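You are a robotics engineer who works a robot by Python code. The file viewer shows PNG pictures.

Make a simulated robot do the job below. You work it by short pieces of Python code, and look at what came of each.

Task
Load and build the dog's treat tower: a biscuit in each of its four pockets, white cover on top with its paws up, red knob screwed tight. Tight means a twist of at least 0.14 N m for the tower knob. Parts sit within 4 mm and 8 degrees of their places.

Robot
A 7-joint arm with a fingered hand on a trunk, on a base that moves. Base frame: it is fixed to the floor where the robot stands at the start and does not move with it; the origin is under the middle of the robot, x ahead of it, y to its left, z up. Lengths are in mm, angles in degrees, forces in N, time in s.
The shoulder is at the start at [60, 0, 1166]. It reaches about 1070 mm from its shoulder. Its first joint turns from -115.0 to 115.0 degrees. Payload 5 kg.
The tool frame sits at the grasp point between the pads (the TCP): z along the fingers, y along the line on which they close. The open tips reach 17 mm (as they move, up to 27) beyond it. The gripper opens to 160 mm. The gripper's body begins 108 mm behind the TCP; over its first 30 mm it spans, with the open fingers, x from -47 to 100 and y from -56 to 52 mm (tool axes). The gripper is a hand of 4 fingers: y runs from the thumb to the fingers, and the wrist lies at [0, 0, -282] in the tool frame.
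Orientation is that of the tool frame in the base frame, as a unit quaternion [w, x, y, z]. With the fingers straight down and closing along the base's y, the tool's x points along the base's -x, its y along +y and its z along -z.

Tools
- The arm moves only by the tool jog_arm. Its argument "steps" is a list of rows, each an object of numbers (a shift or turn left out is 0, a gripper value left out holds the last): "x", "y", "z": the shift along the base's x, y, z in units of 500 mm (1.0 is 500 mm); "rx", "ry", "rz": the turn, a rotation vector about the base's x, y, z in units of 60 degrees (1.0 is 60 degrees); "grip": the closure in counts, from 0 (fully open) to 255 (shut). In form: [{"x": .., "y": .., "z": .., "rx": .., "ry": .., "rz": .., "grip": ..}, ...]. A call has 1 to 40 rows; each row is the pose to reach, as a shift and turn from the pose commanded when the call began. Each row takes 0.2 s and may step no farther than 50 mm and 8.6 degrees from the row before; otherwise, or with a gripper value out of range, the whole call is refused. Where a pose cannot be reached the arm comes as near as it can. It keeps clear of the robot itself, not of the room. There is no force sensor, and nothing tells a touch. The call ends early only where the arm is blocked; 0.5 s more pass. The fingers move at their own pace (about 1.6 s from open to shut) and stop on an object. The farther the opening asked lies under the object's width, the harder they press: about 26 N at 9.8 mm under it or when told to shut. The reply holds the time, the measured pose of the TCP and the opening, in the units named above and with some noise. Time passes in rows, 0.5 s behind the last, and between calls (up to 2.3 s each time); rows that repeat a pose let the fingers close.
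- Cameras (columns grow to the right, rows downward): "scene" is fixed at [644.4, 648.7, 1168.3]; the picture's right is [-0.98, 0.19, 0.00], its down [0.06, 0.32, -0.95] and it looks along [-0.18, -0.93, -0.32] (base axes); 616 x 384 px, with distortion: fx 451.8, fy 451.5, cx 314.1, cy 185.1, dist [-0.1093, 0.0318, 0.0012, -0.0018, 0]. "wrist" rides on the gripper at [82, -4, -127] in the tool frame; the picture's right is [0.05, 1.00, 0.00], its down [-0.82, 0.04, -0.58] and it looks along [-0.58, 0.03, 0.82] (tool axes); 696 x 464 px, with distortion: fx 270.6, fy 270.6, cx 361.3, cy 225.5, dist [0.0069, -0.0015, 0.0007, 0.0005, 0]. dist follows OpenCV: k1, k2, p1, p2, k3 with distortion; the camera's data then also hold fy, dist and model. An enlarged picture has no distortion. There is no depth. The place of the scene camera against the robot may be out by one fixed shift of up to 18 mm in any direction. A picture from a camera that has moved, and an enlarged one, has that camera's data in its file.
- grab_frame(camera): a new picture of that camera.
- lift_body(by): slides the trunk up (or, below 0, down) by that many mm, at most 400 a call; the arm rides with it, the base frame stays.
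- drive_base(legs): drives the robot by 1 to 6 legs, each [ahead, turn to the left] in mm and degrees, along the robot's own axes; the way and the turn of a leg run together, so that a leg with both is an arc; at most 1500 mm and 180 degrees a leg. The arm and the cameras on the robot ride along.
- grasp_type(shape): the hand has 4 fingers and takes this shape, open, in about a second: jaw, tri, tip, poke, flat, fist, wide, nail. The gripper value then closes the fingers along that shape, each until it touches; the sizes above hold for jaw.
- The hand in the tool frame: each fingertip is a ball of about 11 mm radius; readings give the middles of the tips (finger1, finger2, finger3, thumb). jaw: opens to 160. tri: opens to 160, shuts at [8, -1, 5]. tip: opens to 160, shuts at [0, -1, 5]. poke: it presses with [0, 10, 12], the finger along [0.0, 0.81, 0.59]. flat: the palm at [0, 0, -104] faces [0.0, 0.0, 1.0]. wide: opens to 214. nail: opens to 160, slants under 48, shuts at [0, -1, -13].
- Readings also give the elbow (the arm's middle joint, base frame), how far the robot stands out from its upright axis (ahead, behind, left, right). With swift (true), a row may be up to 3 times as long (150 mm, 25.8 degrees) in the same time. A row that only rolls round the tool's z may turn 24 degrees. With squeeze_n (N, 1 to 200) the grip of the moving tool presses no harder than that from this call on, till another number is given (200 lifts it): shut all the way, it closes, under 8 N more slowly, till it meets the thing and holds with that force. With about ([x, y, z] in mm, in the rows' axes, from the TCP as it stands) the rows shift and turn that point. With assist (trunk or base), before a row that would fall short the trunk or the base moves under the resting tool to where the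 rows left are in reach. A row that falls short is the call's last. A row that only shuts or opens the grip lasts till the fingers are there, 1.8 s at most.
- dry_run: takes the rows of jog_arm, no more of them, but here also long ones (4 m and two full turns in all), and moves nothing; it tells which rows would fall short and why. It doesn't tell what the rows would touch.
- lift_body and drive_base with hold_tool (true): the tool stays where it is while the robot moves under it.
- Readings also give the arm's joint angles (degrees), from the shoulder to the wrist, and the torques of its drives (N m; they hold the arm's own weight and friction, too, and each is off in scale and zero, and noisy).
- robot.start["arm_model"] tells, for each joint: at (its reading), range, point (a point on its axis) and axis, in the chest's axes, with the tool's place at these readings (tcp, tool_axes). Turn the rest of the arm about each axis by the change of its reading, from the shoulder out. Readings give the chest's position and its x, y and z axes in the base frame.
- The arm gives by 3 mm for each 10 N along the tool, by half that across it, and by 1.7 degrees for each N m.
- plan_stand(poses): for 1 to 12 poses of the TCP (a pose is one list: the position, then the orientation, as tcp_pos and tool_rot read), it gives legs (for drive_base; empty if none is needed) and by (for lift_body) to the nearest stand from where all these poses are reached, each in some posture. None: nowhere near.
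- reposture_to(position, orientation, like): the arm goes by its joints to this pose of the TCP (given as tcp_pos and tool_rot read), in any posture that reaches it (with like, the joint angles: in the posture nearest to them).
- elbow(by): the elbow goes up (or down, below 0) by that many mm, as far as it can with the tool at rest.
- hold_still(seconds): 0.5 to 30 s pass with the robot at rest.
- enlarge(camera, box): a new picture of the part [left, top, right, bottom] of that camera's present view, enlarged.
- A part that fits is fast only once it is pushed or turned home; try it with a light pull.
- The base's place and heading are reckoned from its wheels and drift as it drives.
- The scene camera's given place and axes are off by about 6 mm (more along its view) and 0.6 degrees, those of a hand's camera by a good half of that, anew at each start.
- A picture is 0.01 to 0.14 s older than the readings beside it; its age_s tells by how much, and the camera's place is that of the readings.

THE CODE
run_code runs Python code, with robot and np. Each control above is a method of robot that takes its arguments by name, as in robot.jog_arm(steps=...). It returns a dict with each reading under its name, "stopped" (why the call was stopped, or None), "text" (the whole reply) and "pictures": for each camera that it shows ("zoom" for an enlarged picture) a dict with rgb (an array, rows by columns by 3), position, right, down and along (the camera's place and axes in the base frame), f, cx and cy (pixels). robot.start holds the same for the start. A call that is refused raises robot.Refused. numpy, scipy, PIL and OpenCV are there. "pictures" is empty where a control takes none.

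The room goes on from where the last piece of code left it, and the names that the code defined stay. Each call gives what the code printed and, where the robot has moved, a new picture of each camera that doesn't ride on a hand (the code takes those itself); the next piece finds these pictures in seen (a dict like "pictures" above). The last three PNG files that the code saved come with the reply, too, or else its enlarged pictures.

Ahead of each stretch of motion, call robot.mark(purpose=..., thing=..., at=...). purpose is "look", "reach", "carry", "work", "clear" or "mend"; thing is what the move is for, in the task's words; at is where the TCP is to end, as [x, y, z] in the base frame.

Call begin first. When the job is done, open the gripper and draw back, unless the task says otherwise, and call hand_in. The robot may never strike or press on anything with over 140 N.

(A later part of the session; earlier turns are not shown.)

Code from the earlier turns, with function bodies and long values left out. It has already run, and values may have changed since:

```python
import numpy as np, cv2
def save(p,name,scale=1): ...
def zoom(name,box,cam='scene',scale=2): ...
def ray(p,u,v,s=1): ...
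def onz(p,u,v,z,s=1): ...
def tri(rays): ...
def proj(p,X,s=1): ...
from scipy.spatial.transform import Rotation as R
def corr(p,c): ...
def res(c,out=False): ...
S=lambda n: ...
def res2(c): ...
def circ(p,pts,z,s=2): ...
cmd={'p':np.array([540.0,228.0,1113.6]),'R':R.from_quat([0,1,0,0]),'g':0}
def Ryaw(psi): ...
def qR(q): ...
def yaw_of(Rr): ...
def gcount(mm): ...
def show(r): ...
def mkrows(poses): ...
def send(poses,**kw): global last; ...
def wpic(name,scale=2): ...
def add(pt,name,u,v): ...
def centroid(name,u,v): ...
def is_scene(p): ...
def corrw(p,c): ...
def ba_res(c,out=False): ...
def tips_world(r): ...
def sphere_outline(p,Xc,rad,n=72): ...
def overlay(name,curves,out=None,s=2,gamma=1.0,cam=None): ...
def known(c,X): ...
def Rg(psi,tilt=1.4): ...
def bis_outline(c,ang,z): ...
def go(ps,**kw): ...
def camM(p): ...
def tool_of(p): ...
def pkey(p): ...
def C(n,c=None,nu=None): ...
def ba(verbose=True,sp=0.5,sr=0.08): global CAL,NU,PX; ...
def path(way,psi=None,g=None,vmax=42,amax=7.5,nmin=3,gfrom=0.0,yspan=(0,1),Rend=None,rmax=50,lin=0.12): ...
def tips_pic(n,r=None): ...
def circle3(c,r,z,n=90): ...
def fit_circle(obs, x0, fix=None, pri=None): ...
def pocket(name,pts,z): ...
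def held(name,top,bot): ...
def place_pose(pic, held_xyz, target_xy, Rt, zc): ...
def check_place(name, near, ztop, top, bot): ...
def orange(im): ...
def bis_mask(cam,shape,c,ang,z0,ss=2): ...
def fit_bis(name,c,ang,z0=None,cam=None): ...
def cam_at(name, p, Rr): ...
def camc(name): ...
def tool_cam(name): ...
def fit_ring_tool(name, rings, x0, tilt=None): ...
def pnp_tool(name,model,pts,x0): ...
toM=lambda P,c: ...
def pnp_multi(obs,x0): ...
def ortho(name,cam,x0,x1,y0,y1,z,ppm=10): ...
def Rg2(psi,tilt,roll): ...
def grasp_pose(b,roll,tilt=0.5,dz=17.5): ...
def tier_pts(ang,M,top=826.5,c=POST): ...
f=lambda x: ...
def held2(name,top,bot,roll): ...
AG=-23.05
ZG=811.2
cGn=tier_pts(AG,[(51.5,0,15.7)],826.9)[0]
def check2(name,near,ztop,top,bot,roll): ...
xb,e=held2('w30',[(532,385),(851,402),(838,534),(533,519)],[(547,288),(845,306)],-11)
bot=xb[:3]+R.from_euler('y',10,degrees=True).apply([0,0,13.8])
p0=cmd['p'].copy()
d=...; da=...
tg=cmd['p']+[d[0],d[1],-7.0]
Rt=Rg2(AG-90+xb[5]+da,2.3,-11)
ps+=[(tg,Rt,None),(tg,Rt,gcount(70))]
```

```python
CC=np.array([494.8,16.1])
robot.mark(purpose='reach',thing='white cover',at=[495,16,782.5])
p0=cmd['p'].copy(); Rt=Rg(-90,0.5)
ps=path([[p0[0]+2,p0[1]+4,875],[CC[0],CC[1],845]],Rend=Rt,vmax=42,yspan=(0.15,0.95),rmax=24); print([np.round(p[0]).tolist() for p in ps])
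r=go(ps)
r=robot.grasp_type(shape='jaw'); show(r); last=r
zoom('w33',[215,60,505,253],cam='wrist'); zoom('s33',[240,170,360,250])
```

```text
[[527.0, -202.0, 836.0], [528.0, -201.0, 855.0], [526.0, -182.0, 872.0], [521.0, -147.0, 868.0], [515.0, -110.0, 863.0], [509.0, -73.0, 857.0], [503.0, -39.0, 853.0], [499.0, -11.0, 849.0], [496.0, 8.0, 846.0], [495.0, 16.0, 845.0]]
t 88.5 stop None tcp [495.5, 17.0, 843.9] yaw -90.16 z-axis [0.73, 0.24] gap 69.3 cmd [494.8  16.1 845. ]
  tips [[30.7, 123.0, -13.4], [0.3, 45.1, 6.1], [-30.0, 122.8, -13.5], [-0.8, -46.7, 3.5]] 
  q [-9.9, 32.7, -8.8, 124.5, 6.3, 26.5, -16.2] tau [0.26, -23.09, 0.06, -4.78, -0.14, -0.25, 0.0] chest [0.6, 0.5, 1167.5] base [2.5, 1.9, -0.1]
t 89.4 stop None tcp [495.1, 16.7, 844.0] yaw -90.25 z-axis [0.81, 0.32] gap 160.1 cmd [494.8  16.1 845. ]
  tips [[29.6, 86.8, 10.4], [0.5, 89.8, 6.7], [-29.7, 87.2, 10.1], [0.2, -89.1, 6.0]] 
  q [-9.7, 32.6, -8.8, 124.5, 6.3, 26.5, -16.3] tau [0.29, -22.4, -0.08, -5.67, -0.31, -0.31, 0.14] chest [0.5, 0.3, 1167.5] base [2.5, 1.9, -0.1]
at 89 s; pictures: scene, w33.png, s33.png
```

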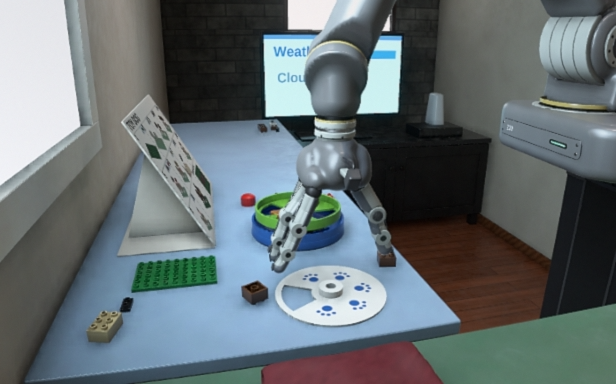

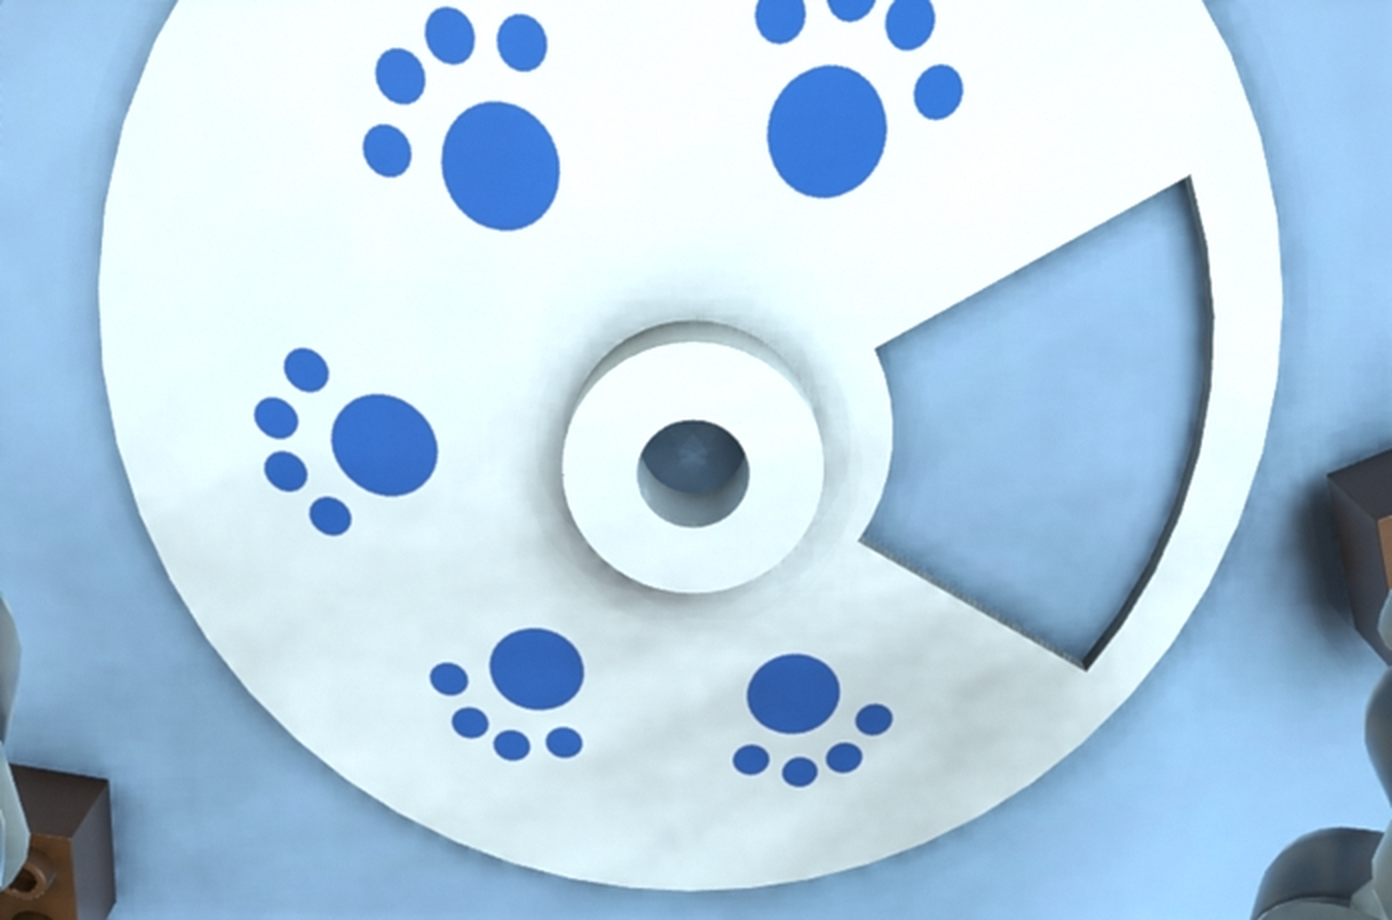

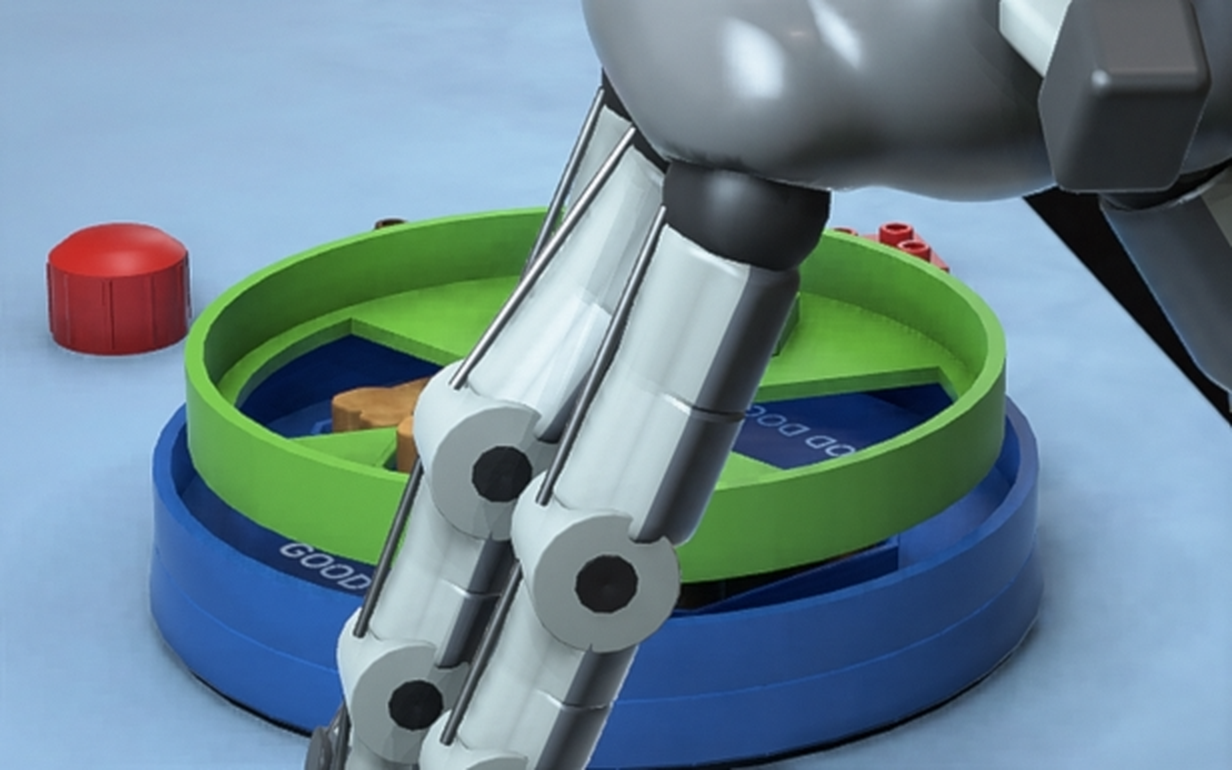

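```python
for lab,cam in(('pic',C('w33')),('cmd',camc('w33'))):
    print(lab,circ(cam,[(562,470),(824,468),(694,341),(692,593)],776.5),circ(cam,[(637,474),(749,473),(693,420),(693,527)],776.5))
cam=camc('w33'); hc=circ(cam,[(637,474),(749,473),(693,420),(693,527)],776.5)[0]
paw={'E':(827,131),'D':(501,166),'C':(385,444),'B':(537,668),'A':(793,693)}
CM={}
for k,uv in paw.items(): CM[k]=onz(cam,*centroid('w33',*uv),765.2,2)
for k,uv in {'w2':(1191,175),'w1':(1088,671),'w3':(874,348),'w4':(858,541)}.items(): CM[k]=onz(cam,*uv,765.2,2)
CM={k:np.array([v[1]-hc[1],v[0]-hc[0],11.3]) for k,v in CM.items()}
print({k:(v,np.hypot(*v[:2]).round(2)) for k,v in CM.items()})
Rt=Rg(-90,0.8); tg=np.r_[0.5*(hc+CC),0]-Rt.apply([0.8,-0.9,5]); tg[2]=782.9; print(hc,tg)
robot.mark(purpose='reach',thing='white cover',at=[round(float(x),1) for x in tg])
ps=path([tg],Rend=Rt,g=gcount(54),vmax=10); r=go(ps,squeeze_n=16)
zoom('w34',[250,130,470,277],cam='wrist'); zoom('s34',[285,245,375,310])
```

```text
pic (array([494.05,  17.87]), np.float64(20.0), array([-0.02, -0.02,  0.02,  0.02])) (array([494.04,  17.79]), np.float64(8.6), array([ 0.01,  0.01, -0.01, -0.01]))
cmd (array([494.33,  16.07]), np.float64(20.1), array([-0.05, -0.05,  0.05,  0.04])) (array([494.33,  16.01]), np.float64(8.6), array([ 0.,  0., -0., -0.]))
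{'E': (array([46.8 , 16.17, 11.3 ]), np.float64(49.51)), 'D': (array([ 39.76, -29.58,  11.3 ]), np.float64(49.55)), 'C': (array([ -2.29, -49.46,  11.3 ]), np.float64(49.51)), 'B': (array([-42.33, -25.8 ,  11.3 ]), np.float64(49.57)), 'A': (array([-44.9 ,  20.52,  11.3 ]), np.float64(49.36)), 'w2': (array([44.19, 68.69, 11.3 ]), np.float64(81.67)), 'w1': (array([-37.24,  72.86,  11.3 ]), np.float64(81.82)), 'w3': (array([17.4 , 26.84, 11.3 ]), np.float64(31.98)), 'w4': (array([-14.55,  28.47,  11.3 ]), np.float64(31.97))}
[494.33  16.01] [495.4   15.25 782.9 ]
t 91.9 stop None tcp [496.4, 16.3, 783.2] yaw -90.25 z-axis [0.81, 0.32] gap 54.1 cmd [495.4   15.25 782.9 ]
  tips [[30.2, 35.8, 5.4], [-0.5, 35.2, 6.2], [-29.9, 35.5, 5.8], [-0.4, -40.5, 3.7]] 
  q [-6.8, 41.4, -5.5, 122.5, 10.0, 18.4, -15.9] tau [-0.25, -23.96, 0.56, -4.14, -0.15, -0.39, 0.06] chest [0.6, 0.3, 1167.5] base [2.5, 1.9, -0.1]
at 92 s; pictures: scene, w34.png, s34.png
```

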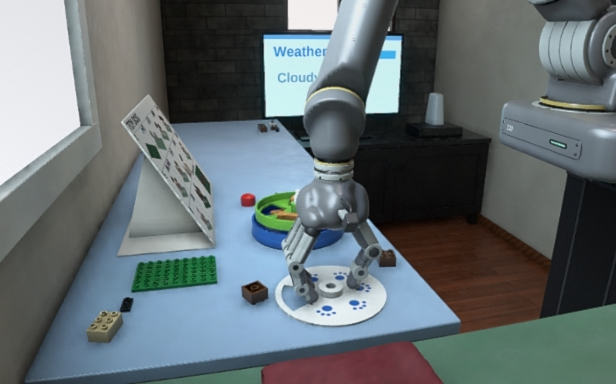

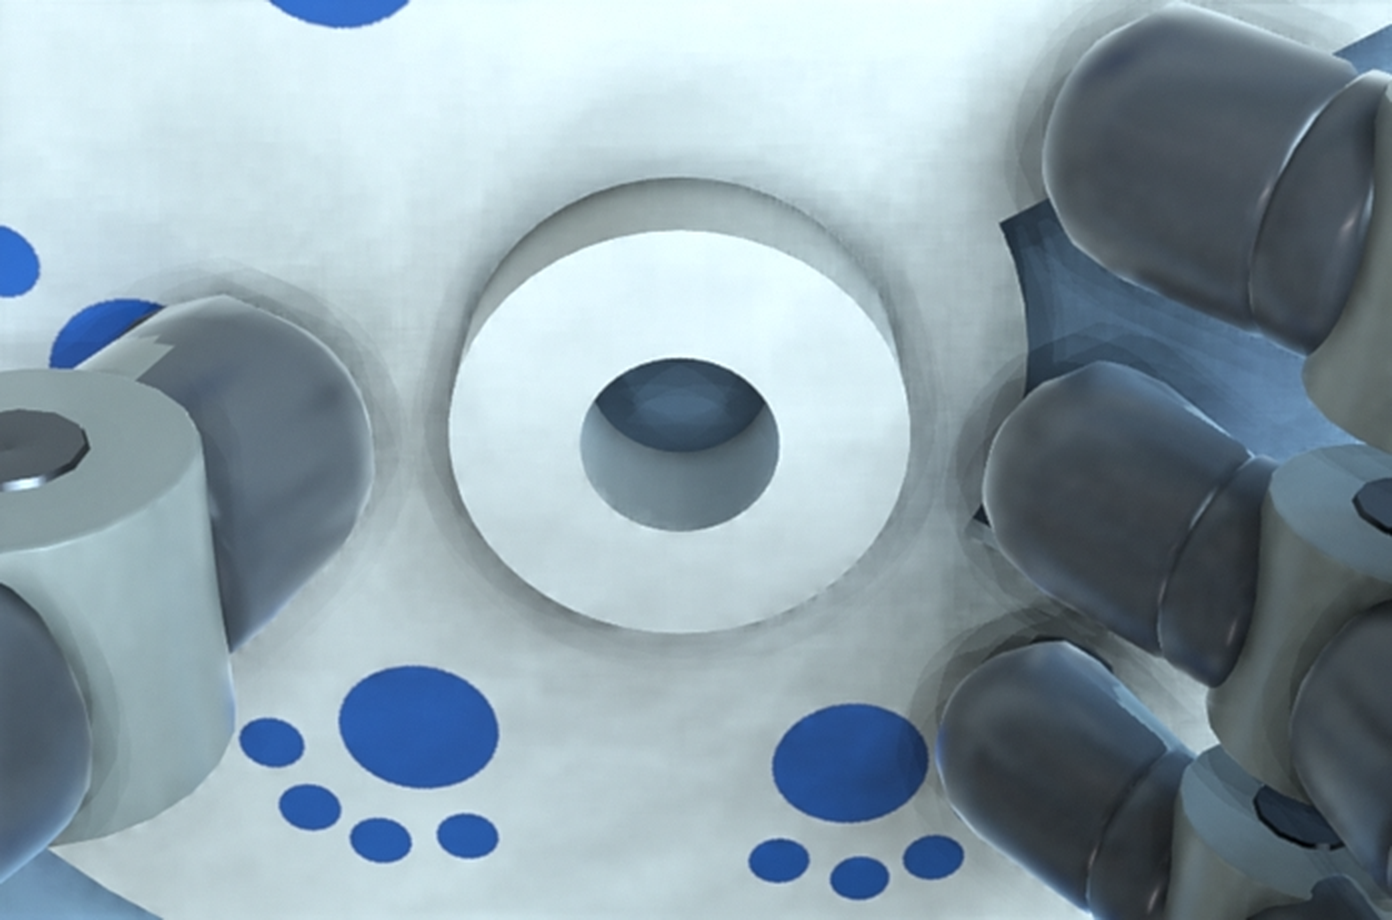

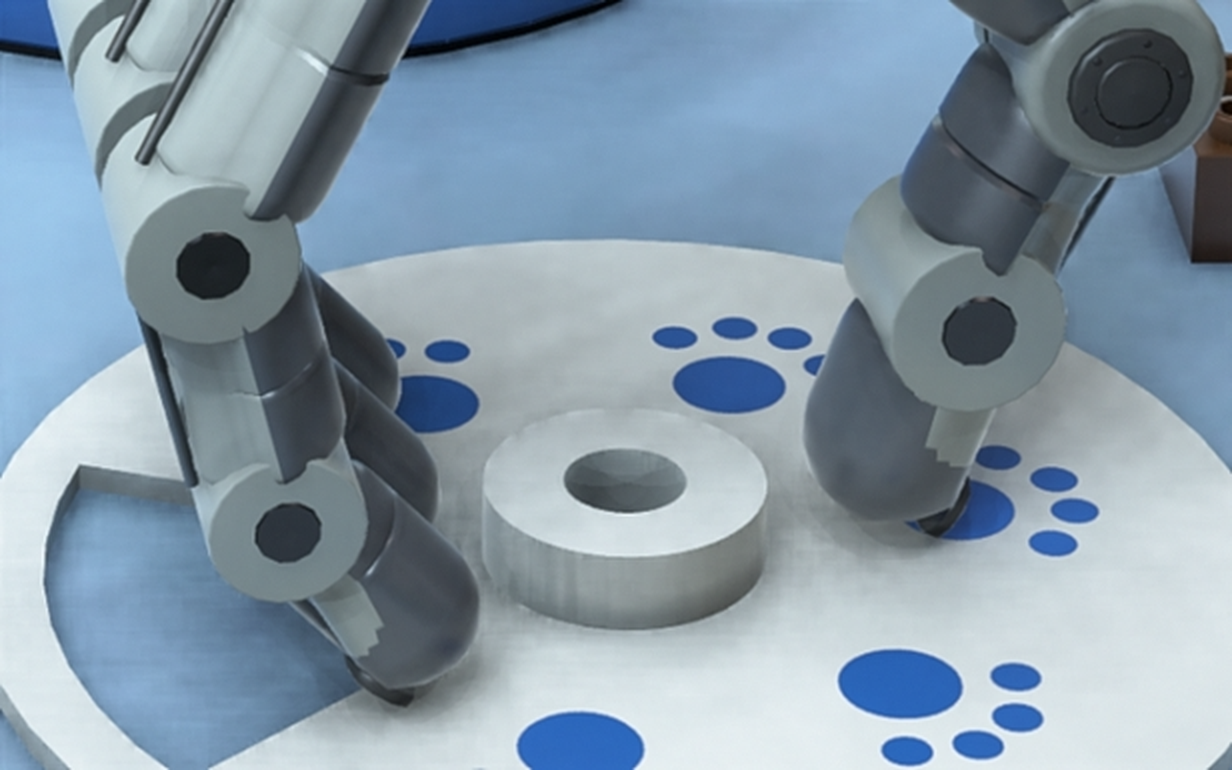

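```python
print(fit_ring_tool('w34',[(20.05,0,[(449,430),(910,432),(680,230),(678,633)]),(8.6,0,[(580,446),(780,442),(680,357),(678,531)])],[0,0,6],R.from_euler('x',0.8,degrees=True)))
tg=cmd['p']+[0,0.2,-0.3]
r=go([(tg,cmd['R'],gcount(28))]+[(tg,cmd['R'],None)]*3,squeeze_n=16)
zoom('w35',[250,130,470,277],cam='wrist'); zoom('s35',[285,245,375,310])
```

```text
(array([ 0.89, -1.37,  7.42]), array([ 1.04,  1.24, -0.1 , -0.67, -0.83, -1.04, -1.41, -0.96]))
t 93.8 stop None tcp [497.0, 16.6, 783.8] yaw -90.17 z-axis [0.89, 0.4] gap 30.1 cmd [495.4   15.45 782.6 ]
  tips [[30.1, 19.6, 4.9], [-0.6, 30.9, 7.0], [-30.1, 20.1, 5.2], [0.6, -26.4, 2.9]] 
  q [-6.9, 41.2, -5.5, 122.6, 9.9, 18.5, -15.9] tau [-1.27, -21.67, 0.01, -3.49, -0.34, -0.14, -0.03] chest [0.4, 0.3, 1167.5] base [2.5, 1.9, -0.1]
at 94 s; pictures: scene, w35.png, s35.png
```

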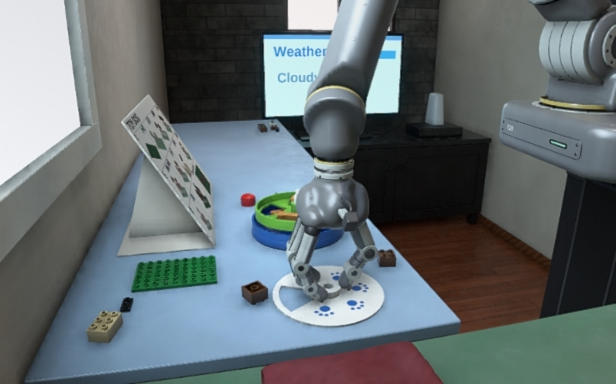

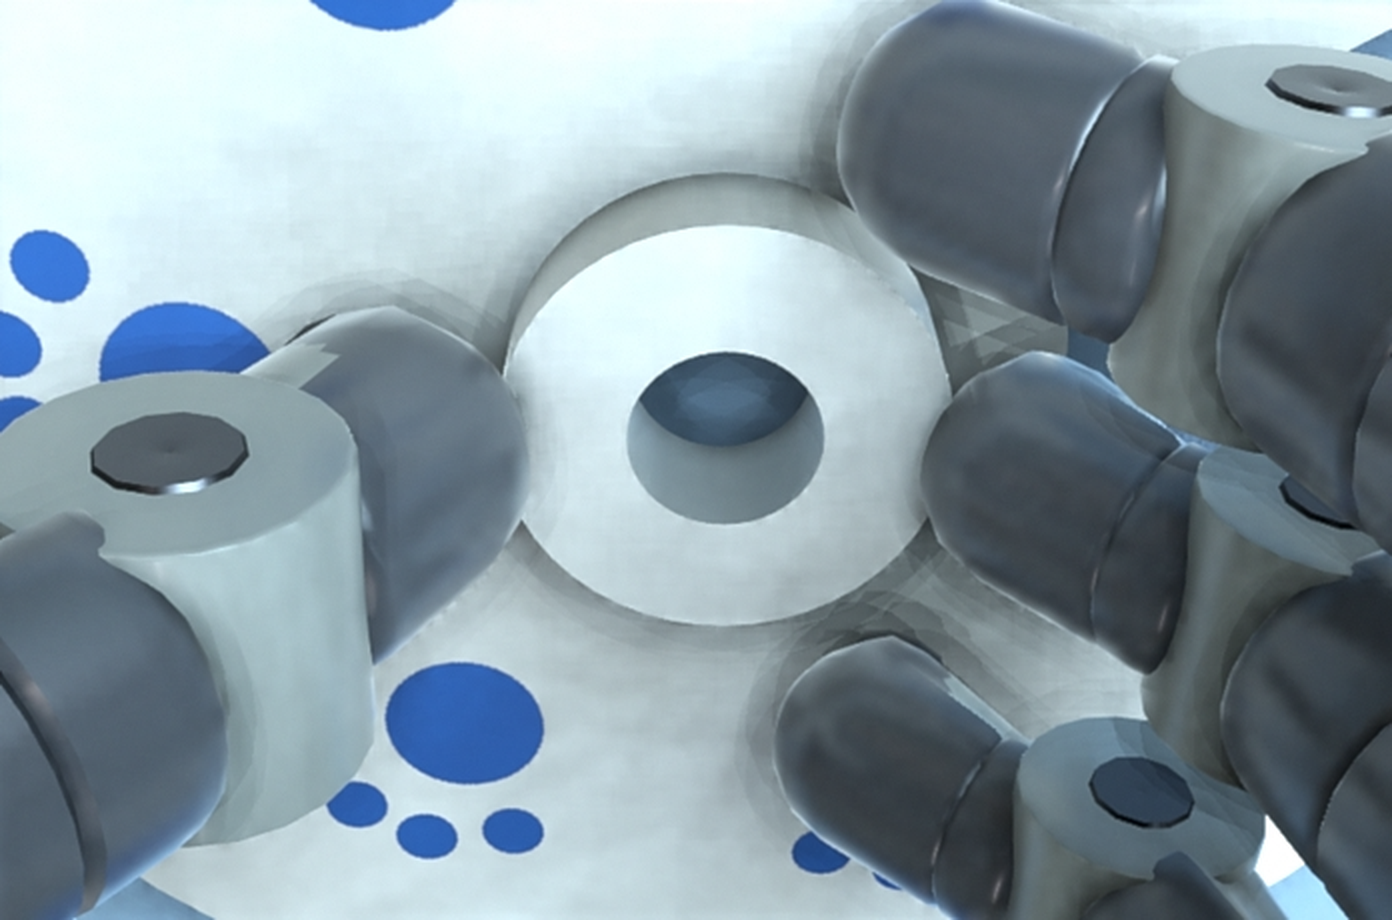

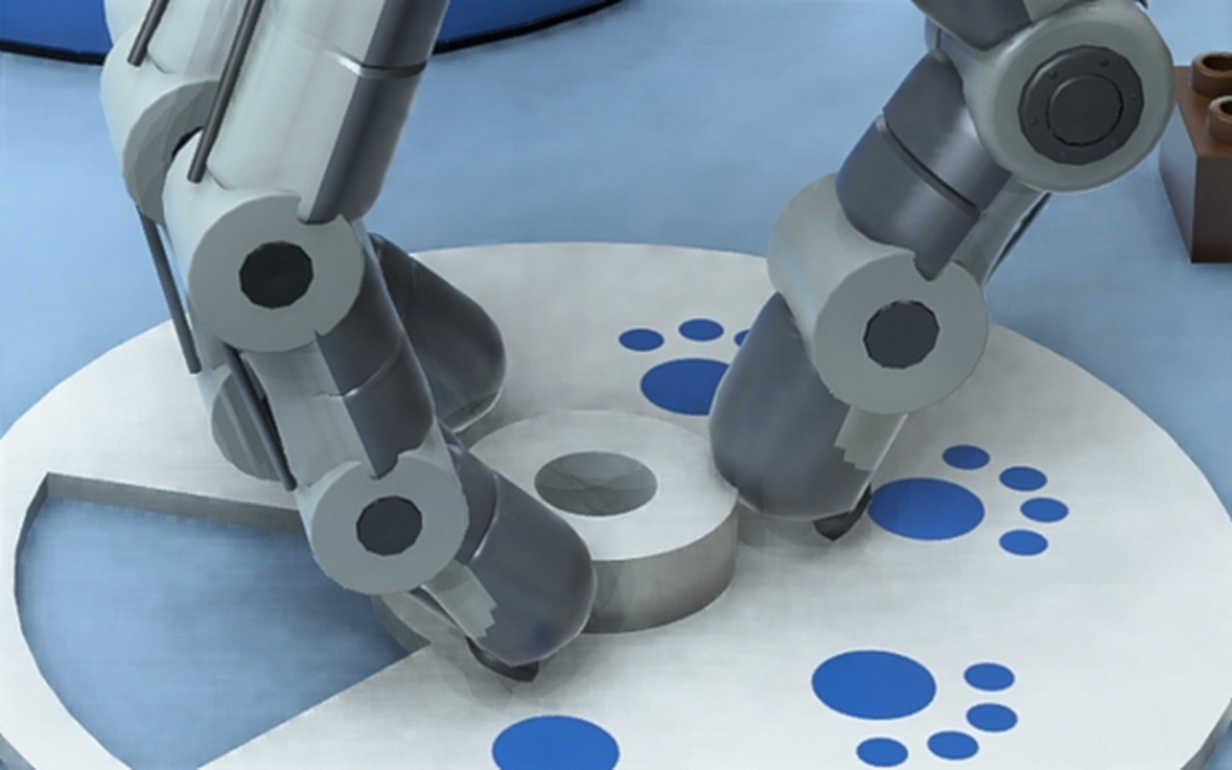

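```python
robot.mark(purpose='carry',thing='white cover',at=[508,-249,848])
r=go(path([cmd['p']+[0,0,20]],vmax=5))
zoom('w36',[250,130,470,277],cam='wrist'); zoom('s36',[265,240,395,330])
```

```text
t 95.3 stop None tcp [495.0, 15.7, 801.6] yaw -90.17 z-axis [0.89, 0.4] gap 28.5 cmd [495.4   15.45 802.6 ]
  tips [[30.0, 23.9, 5.9], [-0.2, 24.1, 6.7], [-30.7, 23.6, 6.0], [-0.3, -25.9, 3.9]] 
  q [-7.5, 38.6, -6.4, 123.4, 8.9, 20.7, -16.0] tau [-0.75, -22.79, 0.5, -4.11, -0.19, -0.24, 0.06] chest [0.4, 0.3, 1167.5] base [2.5, 1.9, -0.1]
at 95 s; pictures: scene, w36.png, s36.png
```

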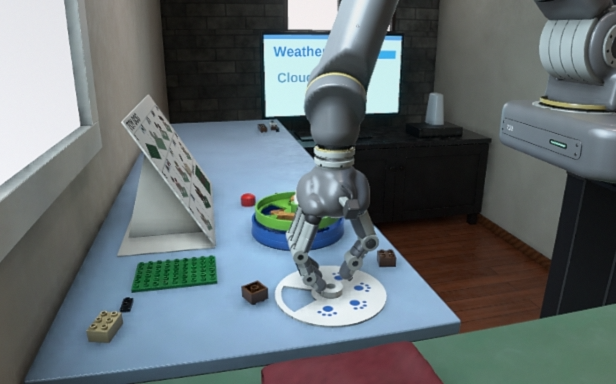

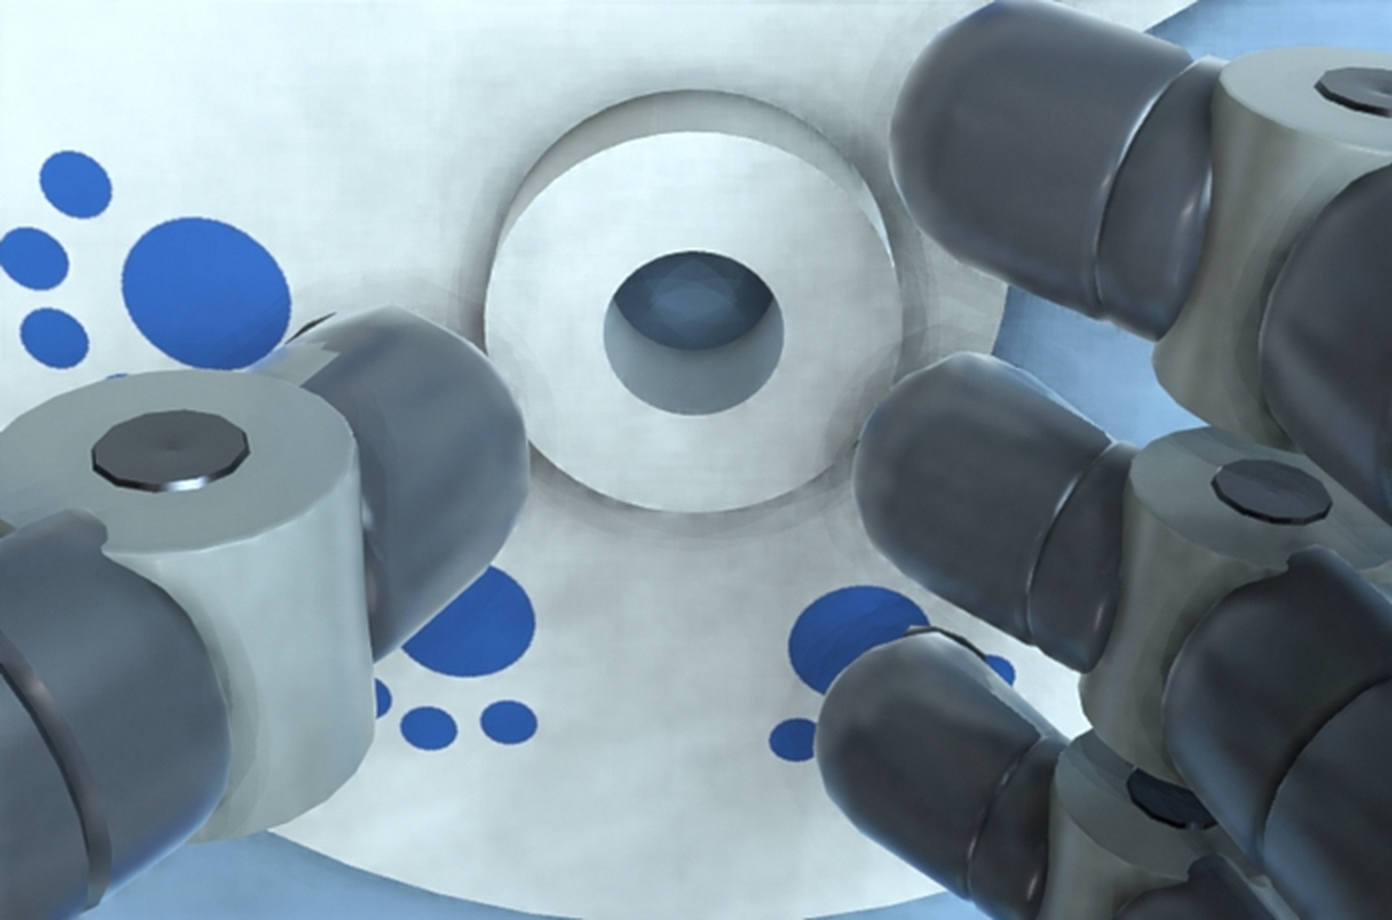

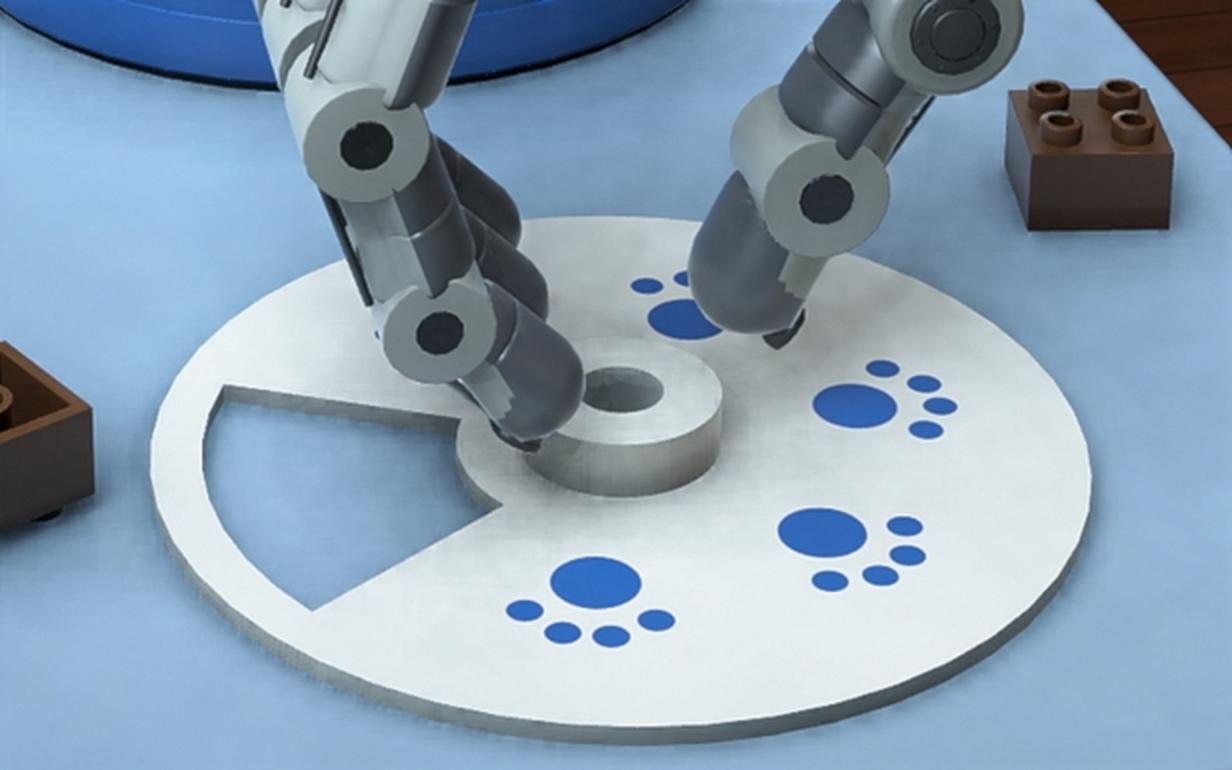

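```python
cam=camc('w36'); hc=circ(cam,[(604,333),(784,332),(693,251),(693,415)],776.5); print(hc, circ(C('s36'),[(583,390),(663,388),(623,367),(623,412)],776.5))
print([onz(C('s36'),*p,765.2,2) for p in[(224,384),(312,609)]])
robot.mark(purpose='mend',thing='white cover',at=[495.5,16,782])
p0=cmd['p'].copy(); Rs=cmd['R']; ps=[]
for i,a in enumerate([4,12,26,46,69,92,114,135,152,163,169,172]):
    ps.append((p0+[0,0,6 if i==0 else 12],Rs*R.from_euler('z',a,degrees=True),None))
print(yaw_of(ps[-1][1]))
r=go(ps)
r=robot.grasp_type(shape='tip'); show(r); last=r
zoom('w37',[215,80,505,273],cam='wrist')
```

```text
(array([495.37,  17.34]), np.float64(8.7), array([-0.03, -0.03,  0.03,  0.03])) (array([494.6 ,  16.95]), np.float64(8.1), array([-0.28, -0.28,  0.27,  0.26]))
[array([568.89, -18.08, 765.2 ]), array([562.82,  62.59, 765.2 ])]
98.00076978578122
t 98.1 stop None tcp [495.7, 15.6, 814.1] yaw 98.03 z-axis [0.76, -0.35] gap 28.7 cmd [495.4   15.45 814.6 ]
  tips [[30.0, 23.9, 5.9], [-0.2, 24.1, 6.7], [-30.7, 23.6, 6.0], [-0.5, -27.6, 3.8]] 
  q [-44.3, 50.1, -48.2, 123.8, 55.8, 44.0, 107.9] tau [1.03, -20.64, -6.33, -3.7, -0.15, -0.26, 0.0] chest [0.4, 0.4, 1167.1] base [2.5, 1.9, -0.1]
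t 99.0 stop None tcp [495.7, 15.4, 814.1] yaw 98.12 z-axis [0.76, -0.35] gap 159.4 cmd [495.4   15.45 814.6 ]
  tips [[30.0, 114.8, -7.6], [0.6, 88.1, 7.2], [-31.0, 114.7, -8.0], [-0.2, -87.6, 6.8]] 
  q [-44.3, 50.1, -48.2, 123.8, 55.7, 44.0, 107.8] tau [-0.19, -20.88, -6.61, -3.07, -0.19, -0.15, 0.12] chest [0.5, 0.3, 1167.1] base [2.5, 1.9, -0.1]
at 99 s; pictures: scene, w37.png
```

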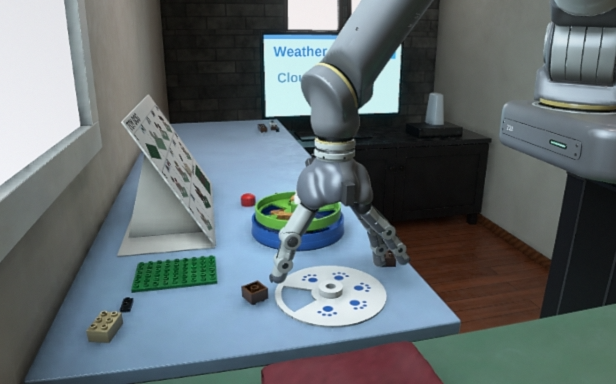

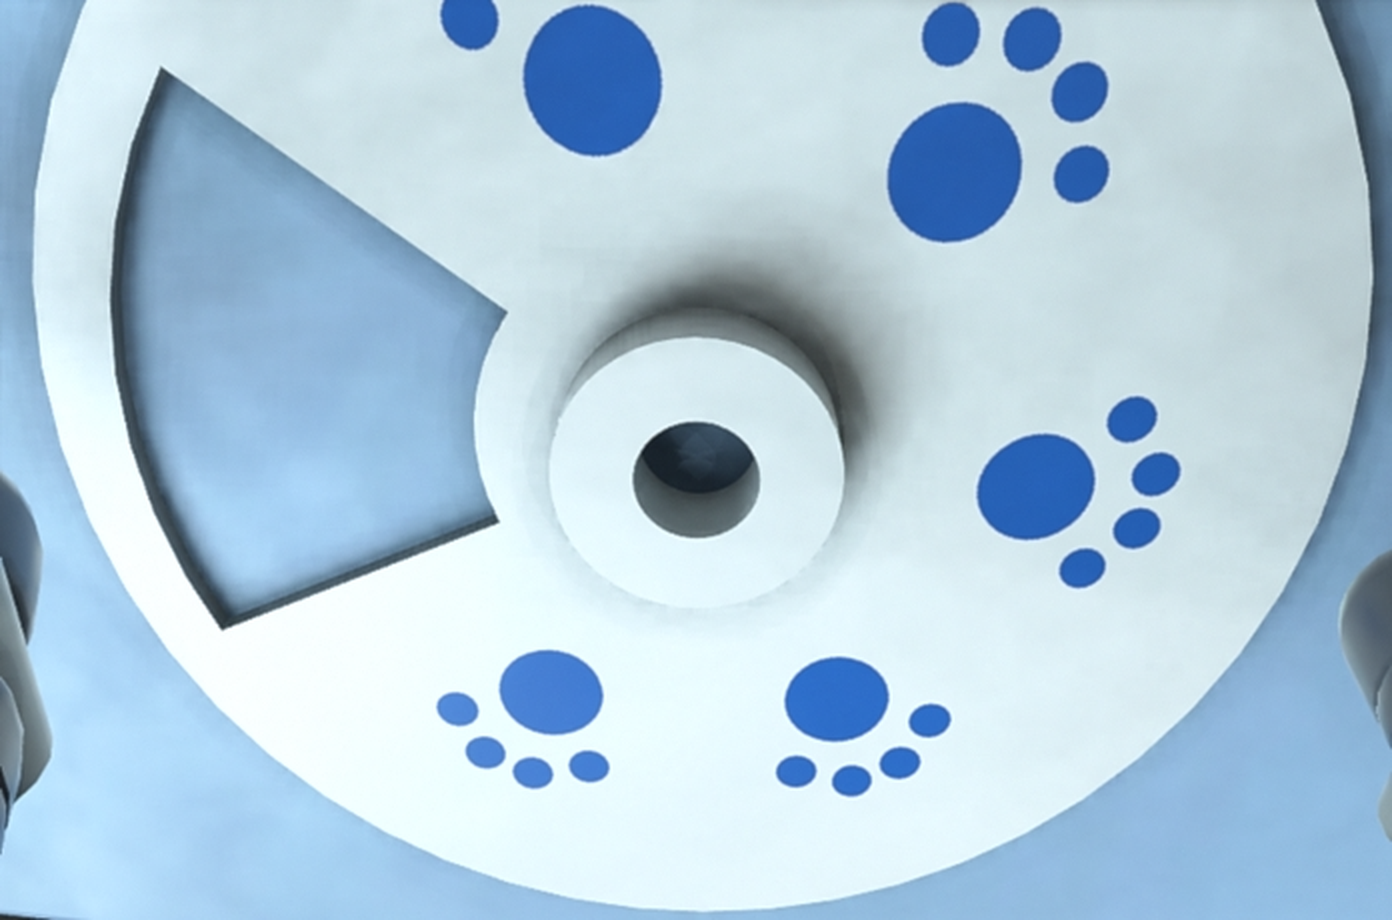

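```python
hc2=circ(camc('w37'),[(633,482),(760,481),(697,421),(696,538)],776.5); print(hc2)
CC=0.5*(hc2[0]+hc[0]); CC=0.6*hc2[0]+0.4*hc[0]
Rt=Rg(94.5,3.0); tg=np.r_[CC,0]-Rt.apply([0.7,-0.6,6]); tg[2]=782.7; print(tg)
robot.mark(purpose='reach',thing='white cover',at=[round(float(x),1) for x in tg])
zs=[814,812.5,810,806,801,795,789.5,785.5,783.4,782.7]; p0=cmd['p'].copy(); rv=(Rt*cmd['R'].inv()).as_rotvec(); ps=[]
for i,z in enumerate(zs):
    f=min(1,(i+1)/6); ps.append((np.r_[p0[:2]+(tg[:2]-p0[:2])*f,z],R.from_rotvec(rv*f)*cmd['R'],gcount(53)))
r=go(ps,squeeze_n=16)
zoom('w38',[250,130,470,277],cam='wrist'); zoom('s38',[285,245,375,310])
```

```text
(array([495.76,  17.7 ]), np.float64(8.6), array([-0.04, -0.04,  0.04,  0.04]))
[495.26  18.23 782.7 ]
t 101.5 stop None tcp [494.8, 19.0, 783.2] yaw 94.85 z-axis [-2.97, -0.69] gap 55.1 cmd [495.26  18.23 782.7 ]
  tips [[30.2, 125.3, -14.0], [-0.1, 36.2, 5.9], [-30.5, 124.8, -15.5], [-0.7, -42.3, 4.2]] 
  q [-42.8, 56.1, -46.4, 119.4, 54.5, 47.5, 112.4] tau [-0.07, -21.69, -6.14, -2.91, -0.31, -0.25, 0.15] chest [0.4, 0.3, 1167.1] base [2.5, 1.9, -0.1]
at 102 s; pictures: scene, w38.png, s38.png
```

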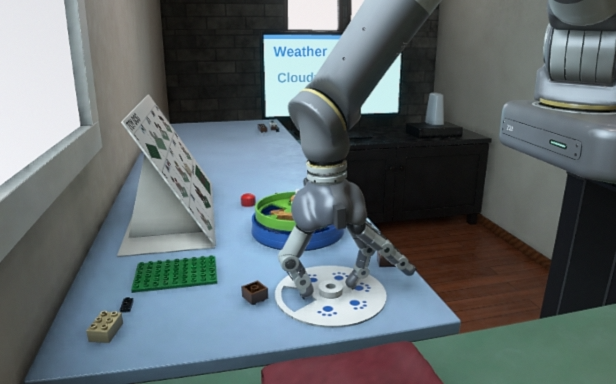

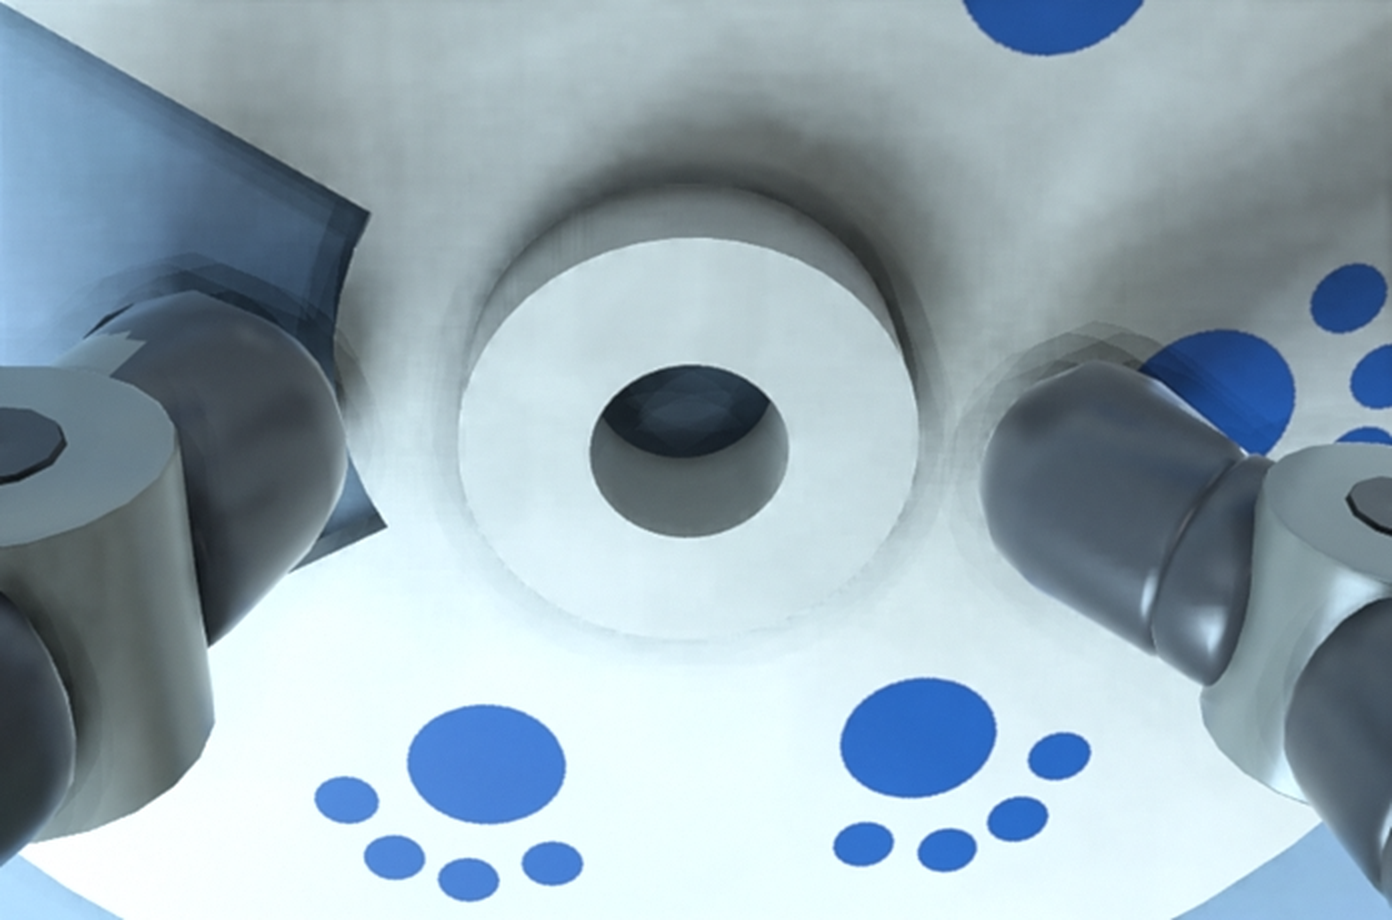

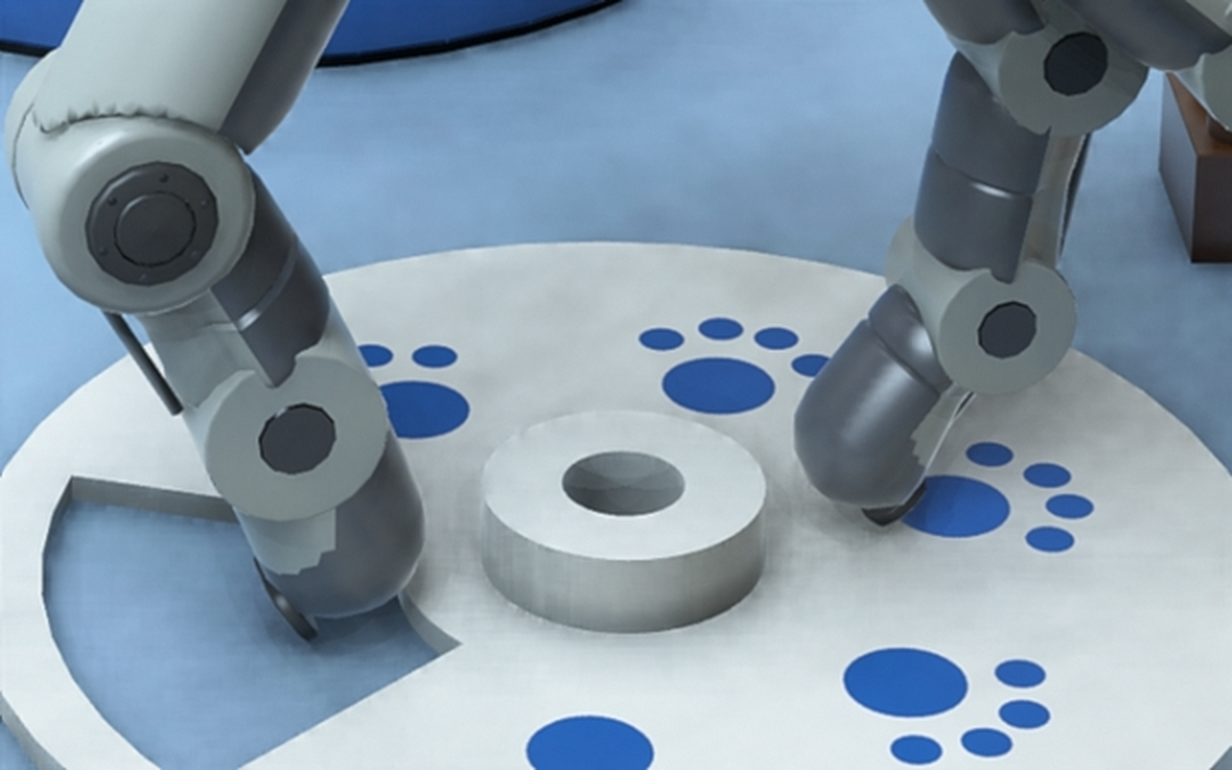

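```python
print(fit_ring_tool('w38',[(20.05,0,[(459,440),(919,436),(690,237),(688,640)]),(8.6,0,[(590,453),(789,450),(691,364),(688,537)])],[0,0,6],R.from_euler('x',3,degrees=True)))
tg=cmd['p']+cmd['R'].apply([0,-0.5,0]); tg[2]=781.5
r=go([(tg,cmd['R'],None),(tg,cmd['R'],gcount(22))],squeeze_n=12)
zoom('w39',[250,130,470,277],cam='wrist'); zoom('s39',[285,245,375,310])
```

```text
(array([ 0.48, -0.47,  7.08]), array([ 1.73,  1.18, -0.55, -1.66, -0.75, -0.2 , -1.42, -0.54]))
t 102.6 stop None tcp [496.7, 18.2, 781.2] yaw 94.69 z-axis [-2.81, -0.68] gap 36.3 cmd [495.76  18.27 781.5 ]
  tips [[30.6, 120.3, -11.1], [-0.5, 26.3, 6.3], [-30.4, 119.0, -9.2], [0.5, -30.5, 4.1]] 
  q [-42.8, 56.1, -46.3, 119.3, 54.8, 47.3, 112.3] tau [0.68, -21.58, -7.17, -3.13, -0.18, -0.23, 0.08] chest [0.3, 0.3, 1167.1] base [2.5, 1.9, -0.1]
at 103 s; pictures: scene, w39.png, s39.png
```

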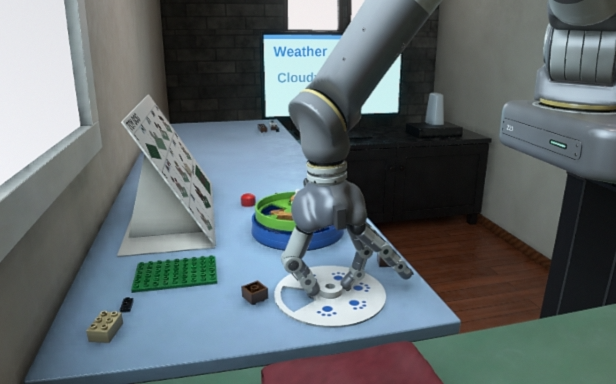

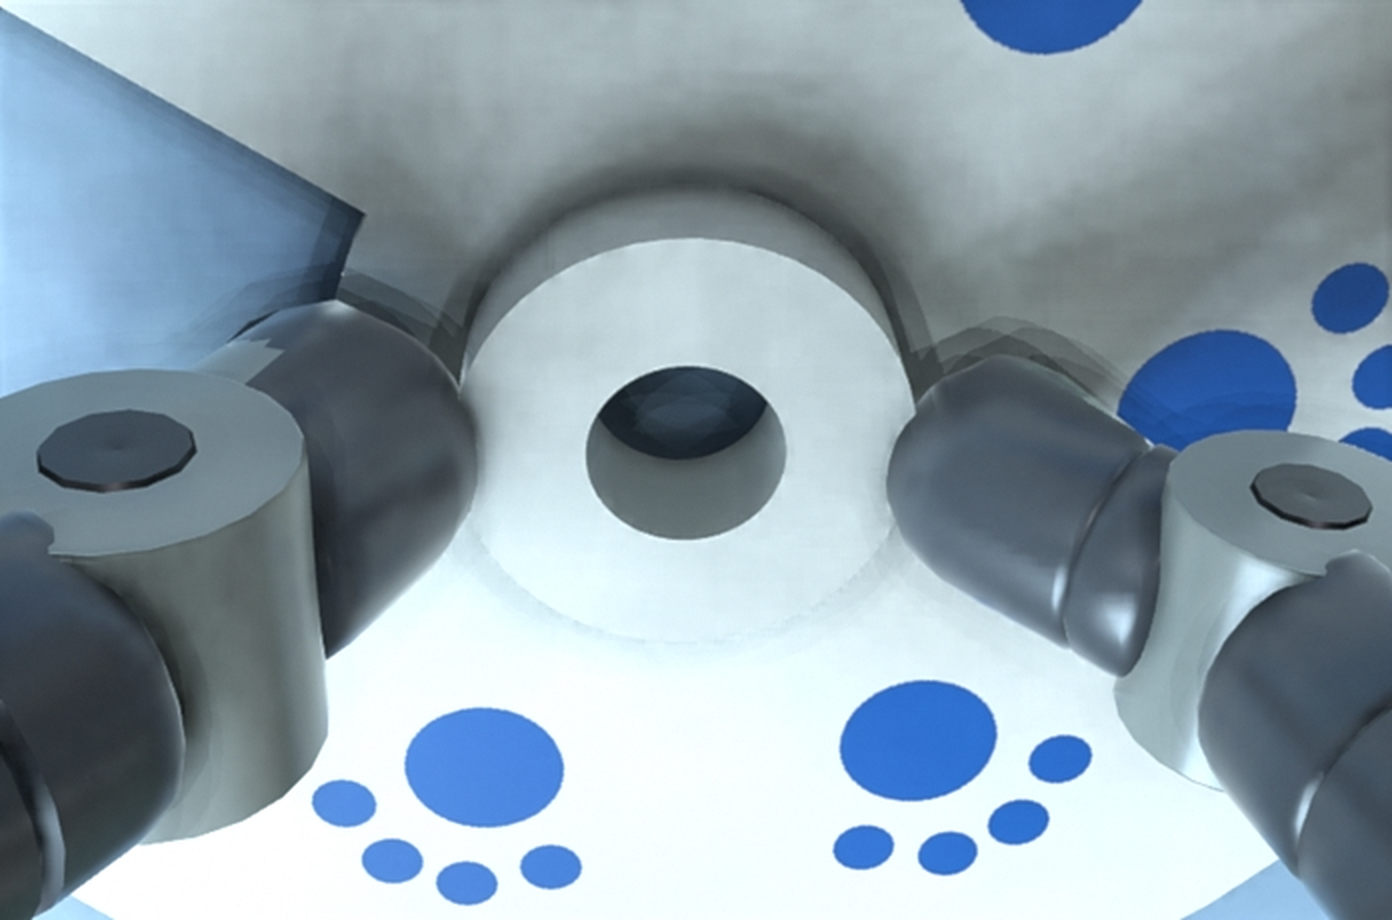

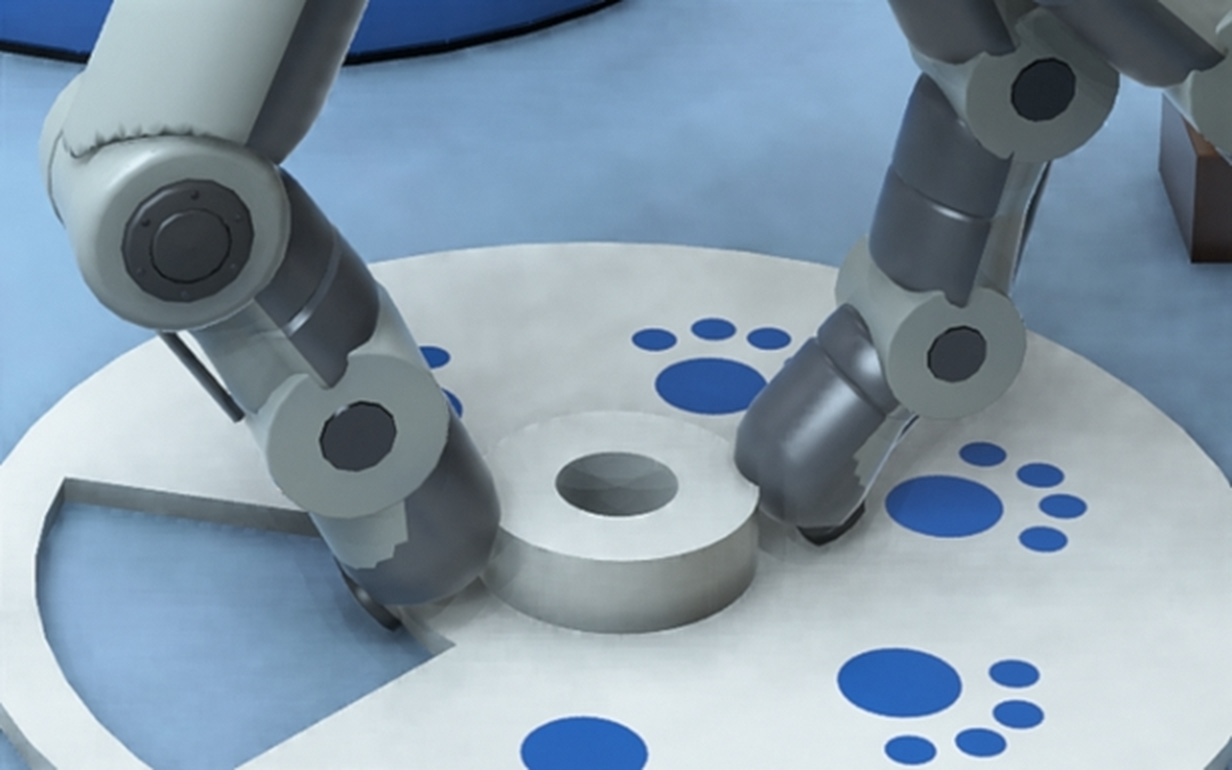

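```python
robot.mark(purpose='carry',thing='white cover',at=[508,-249,847])
ps=[(cmd['p'].copy(),cmd['R'],None)]+path([cmd['p']+[0,0,20]],vmax=5)
r=go(ps)
zoom('w40',[250,130,470,277],cam='wrist'); zoom('s40',[265,230,415,330])
```

```text
t 104.5 stop None tcp [495.4, 18.7, 800.4] yaw 94.86 z-axis [-2.98, -0.53] gap 35.1 cmd [495.76  18.27 801.5 ]
  tips [[29.7, 94.1, 4.0], [-0.3, 26.6, 6.6], [-30.1, 95.2, 4.6], [0.5, -30.5, 4.1]] 
  q [-44.2, 54.1, -48.4, 120.0, 51.6, 48.9, 113.7] tau [0.4, -21.81, -6.7, -2.69, -0.28, -0.28, 0.13] chest [0.5, 0.4, 1167.1] base [2.5, 1.9, -0.1]
at 105 s; pictures: scene, w40.png, s40.png
```

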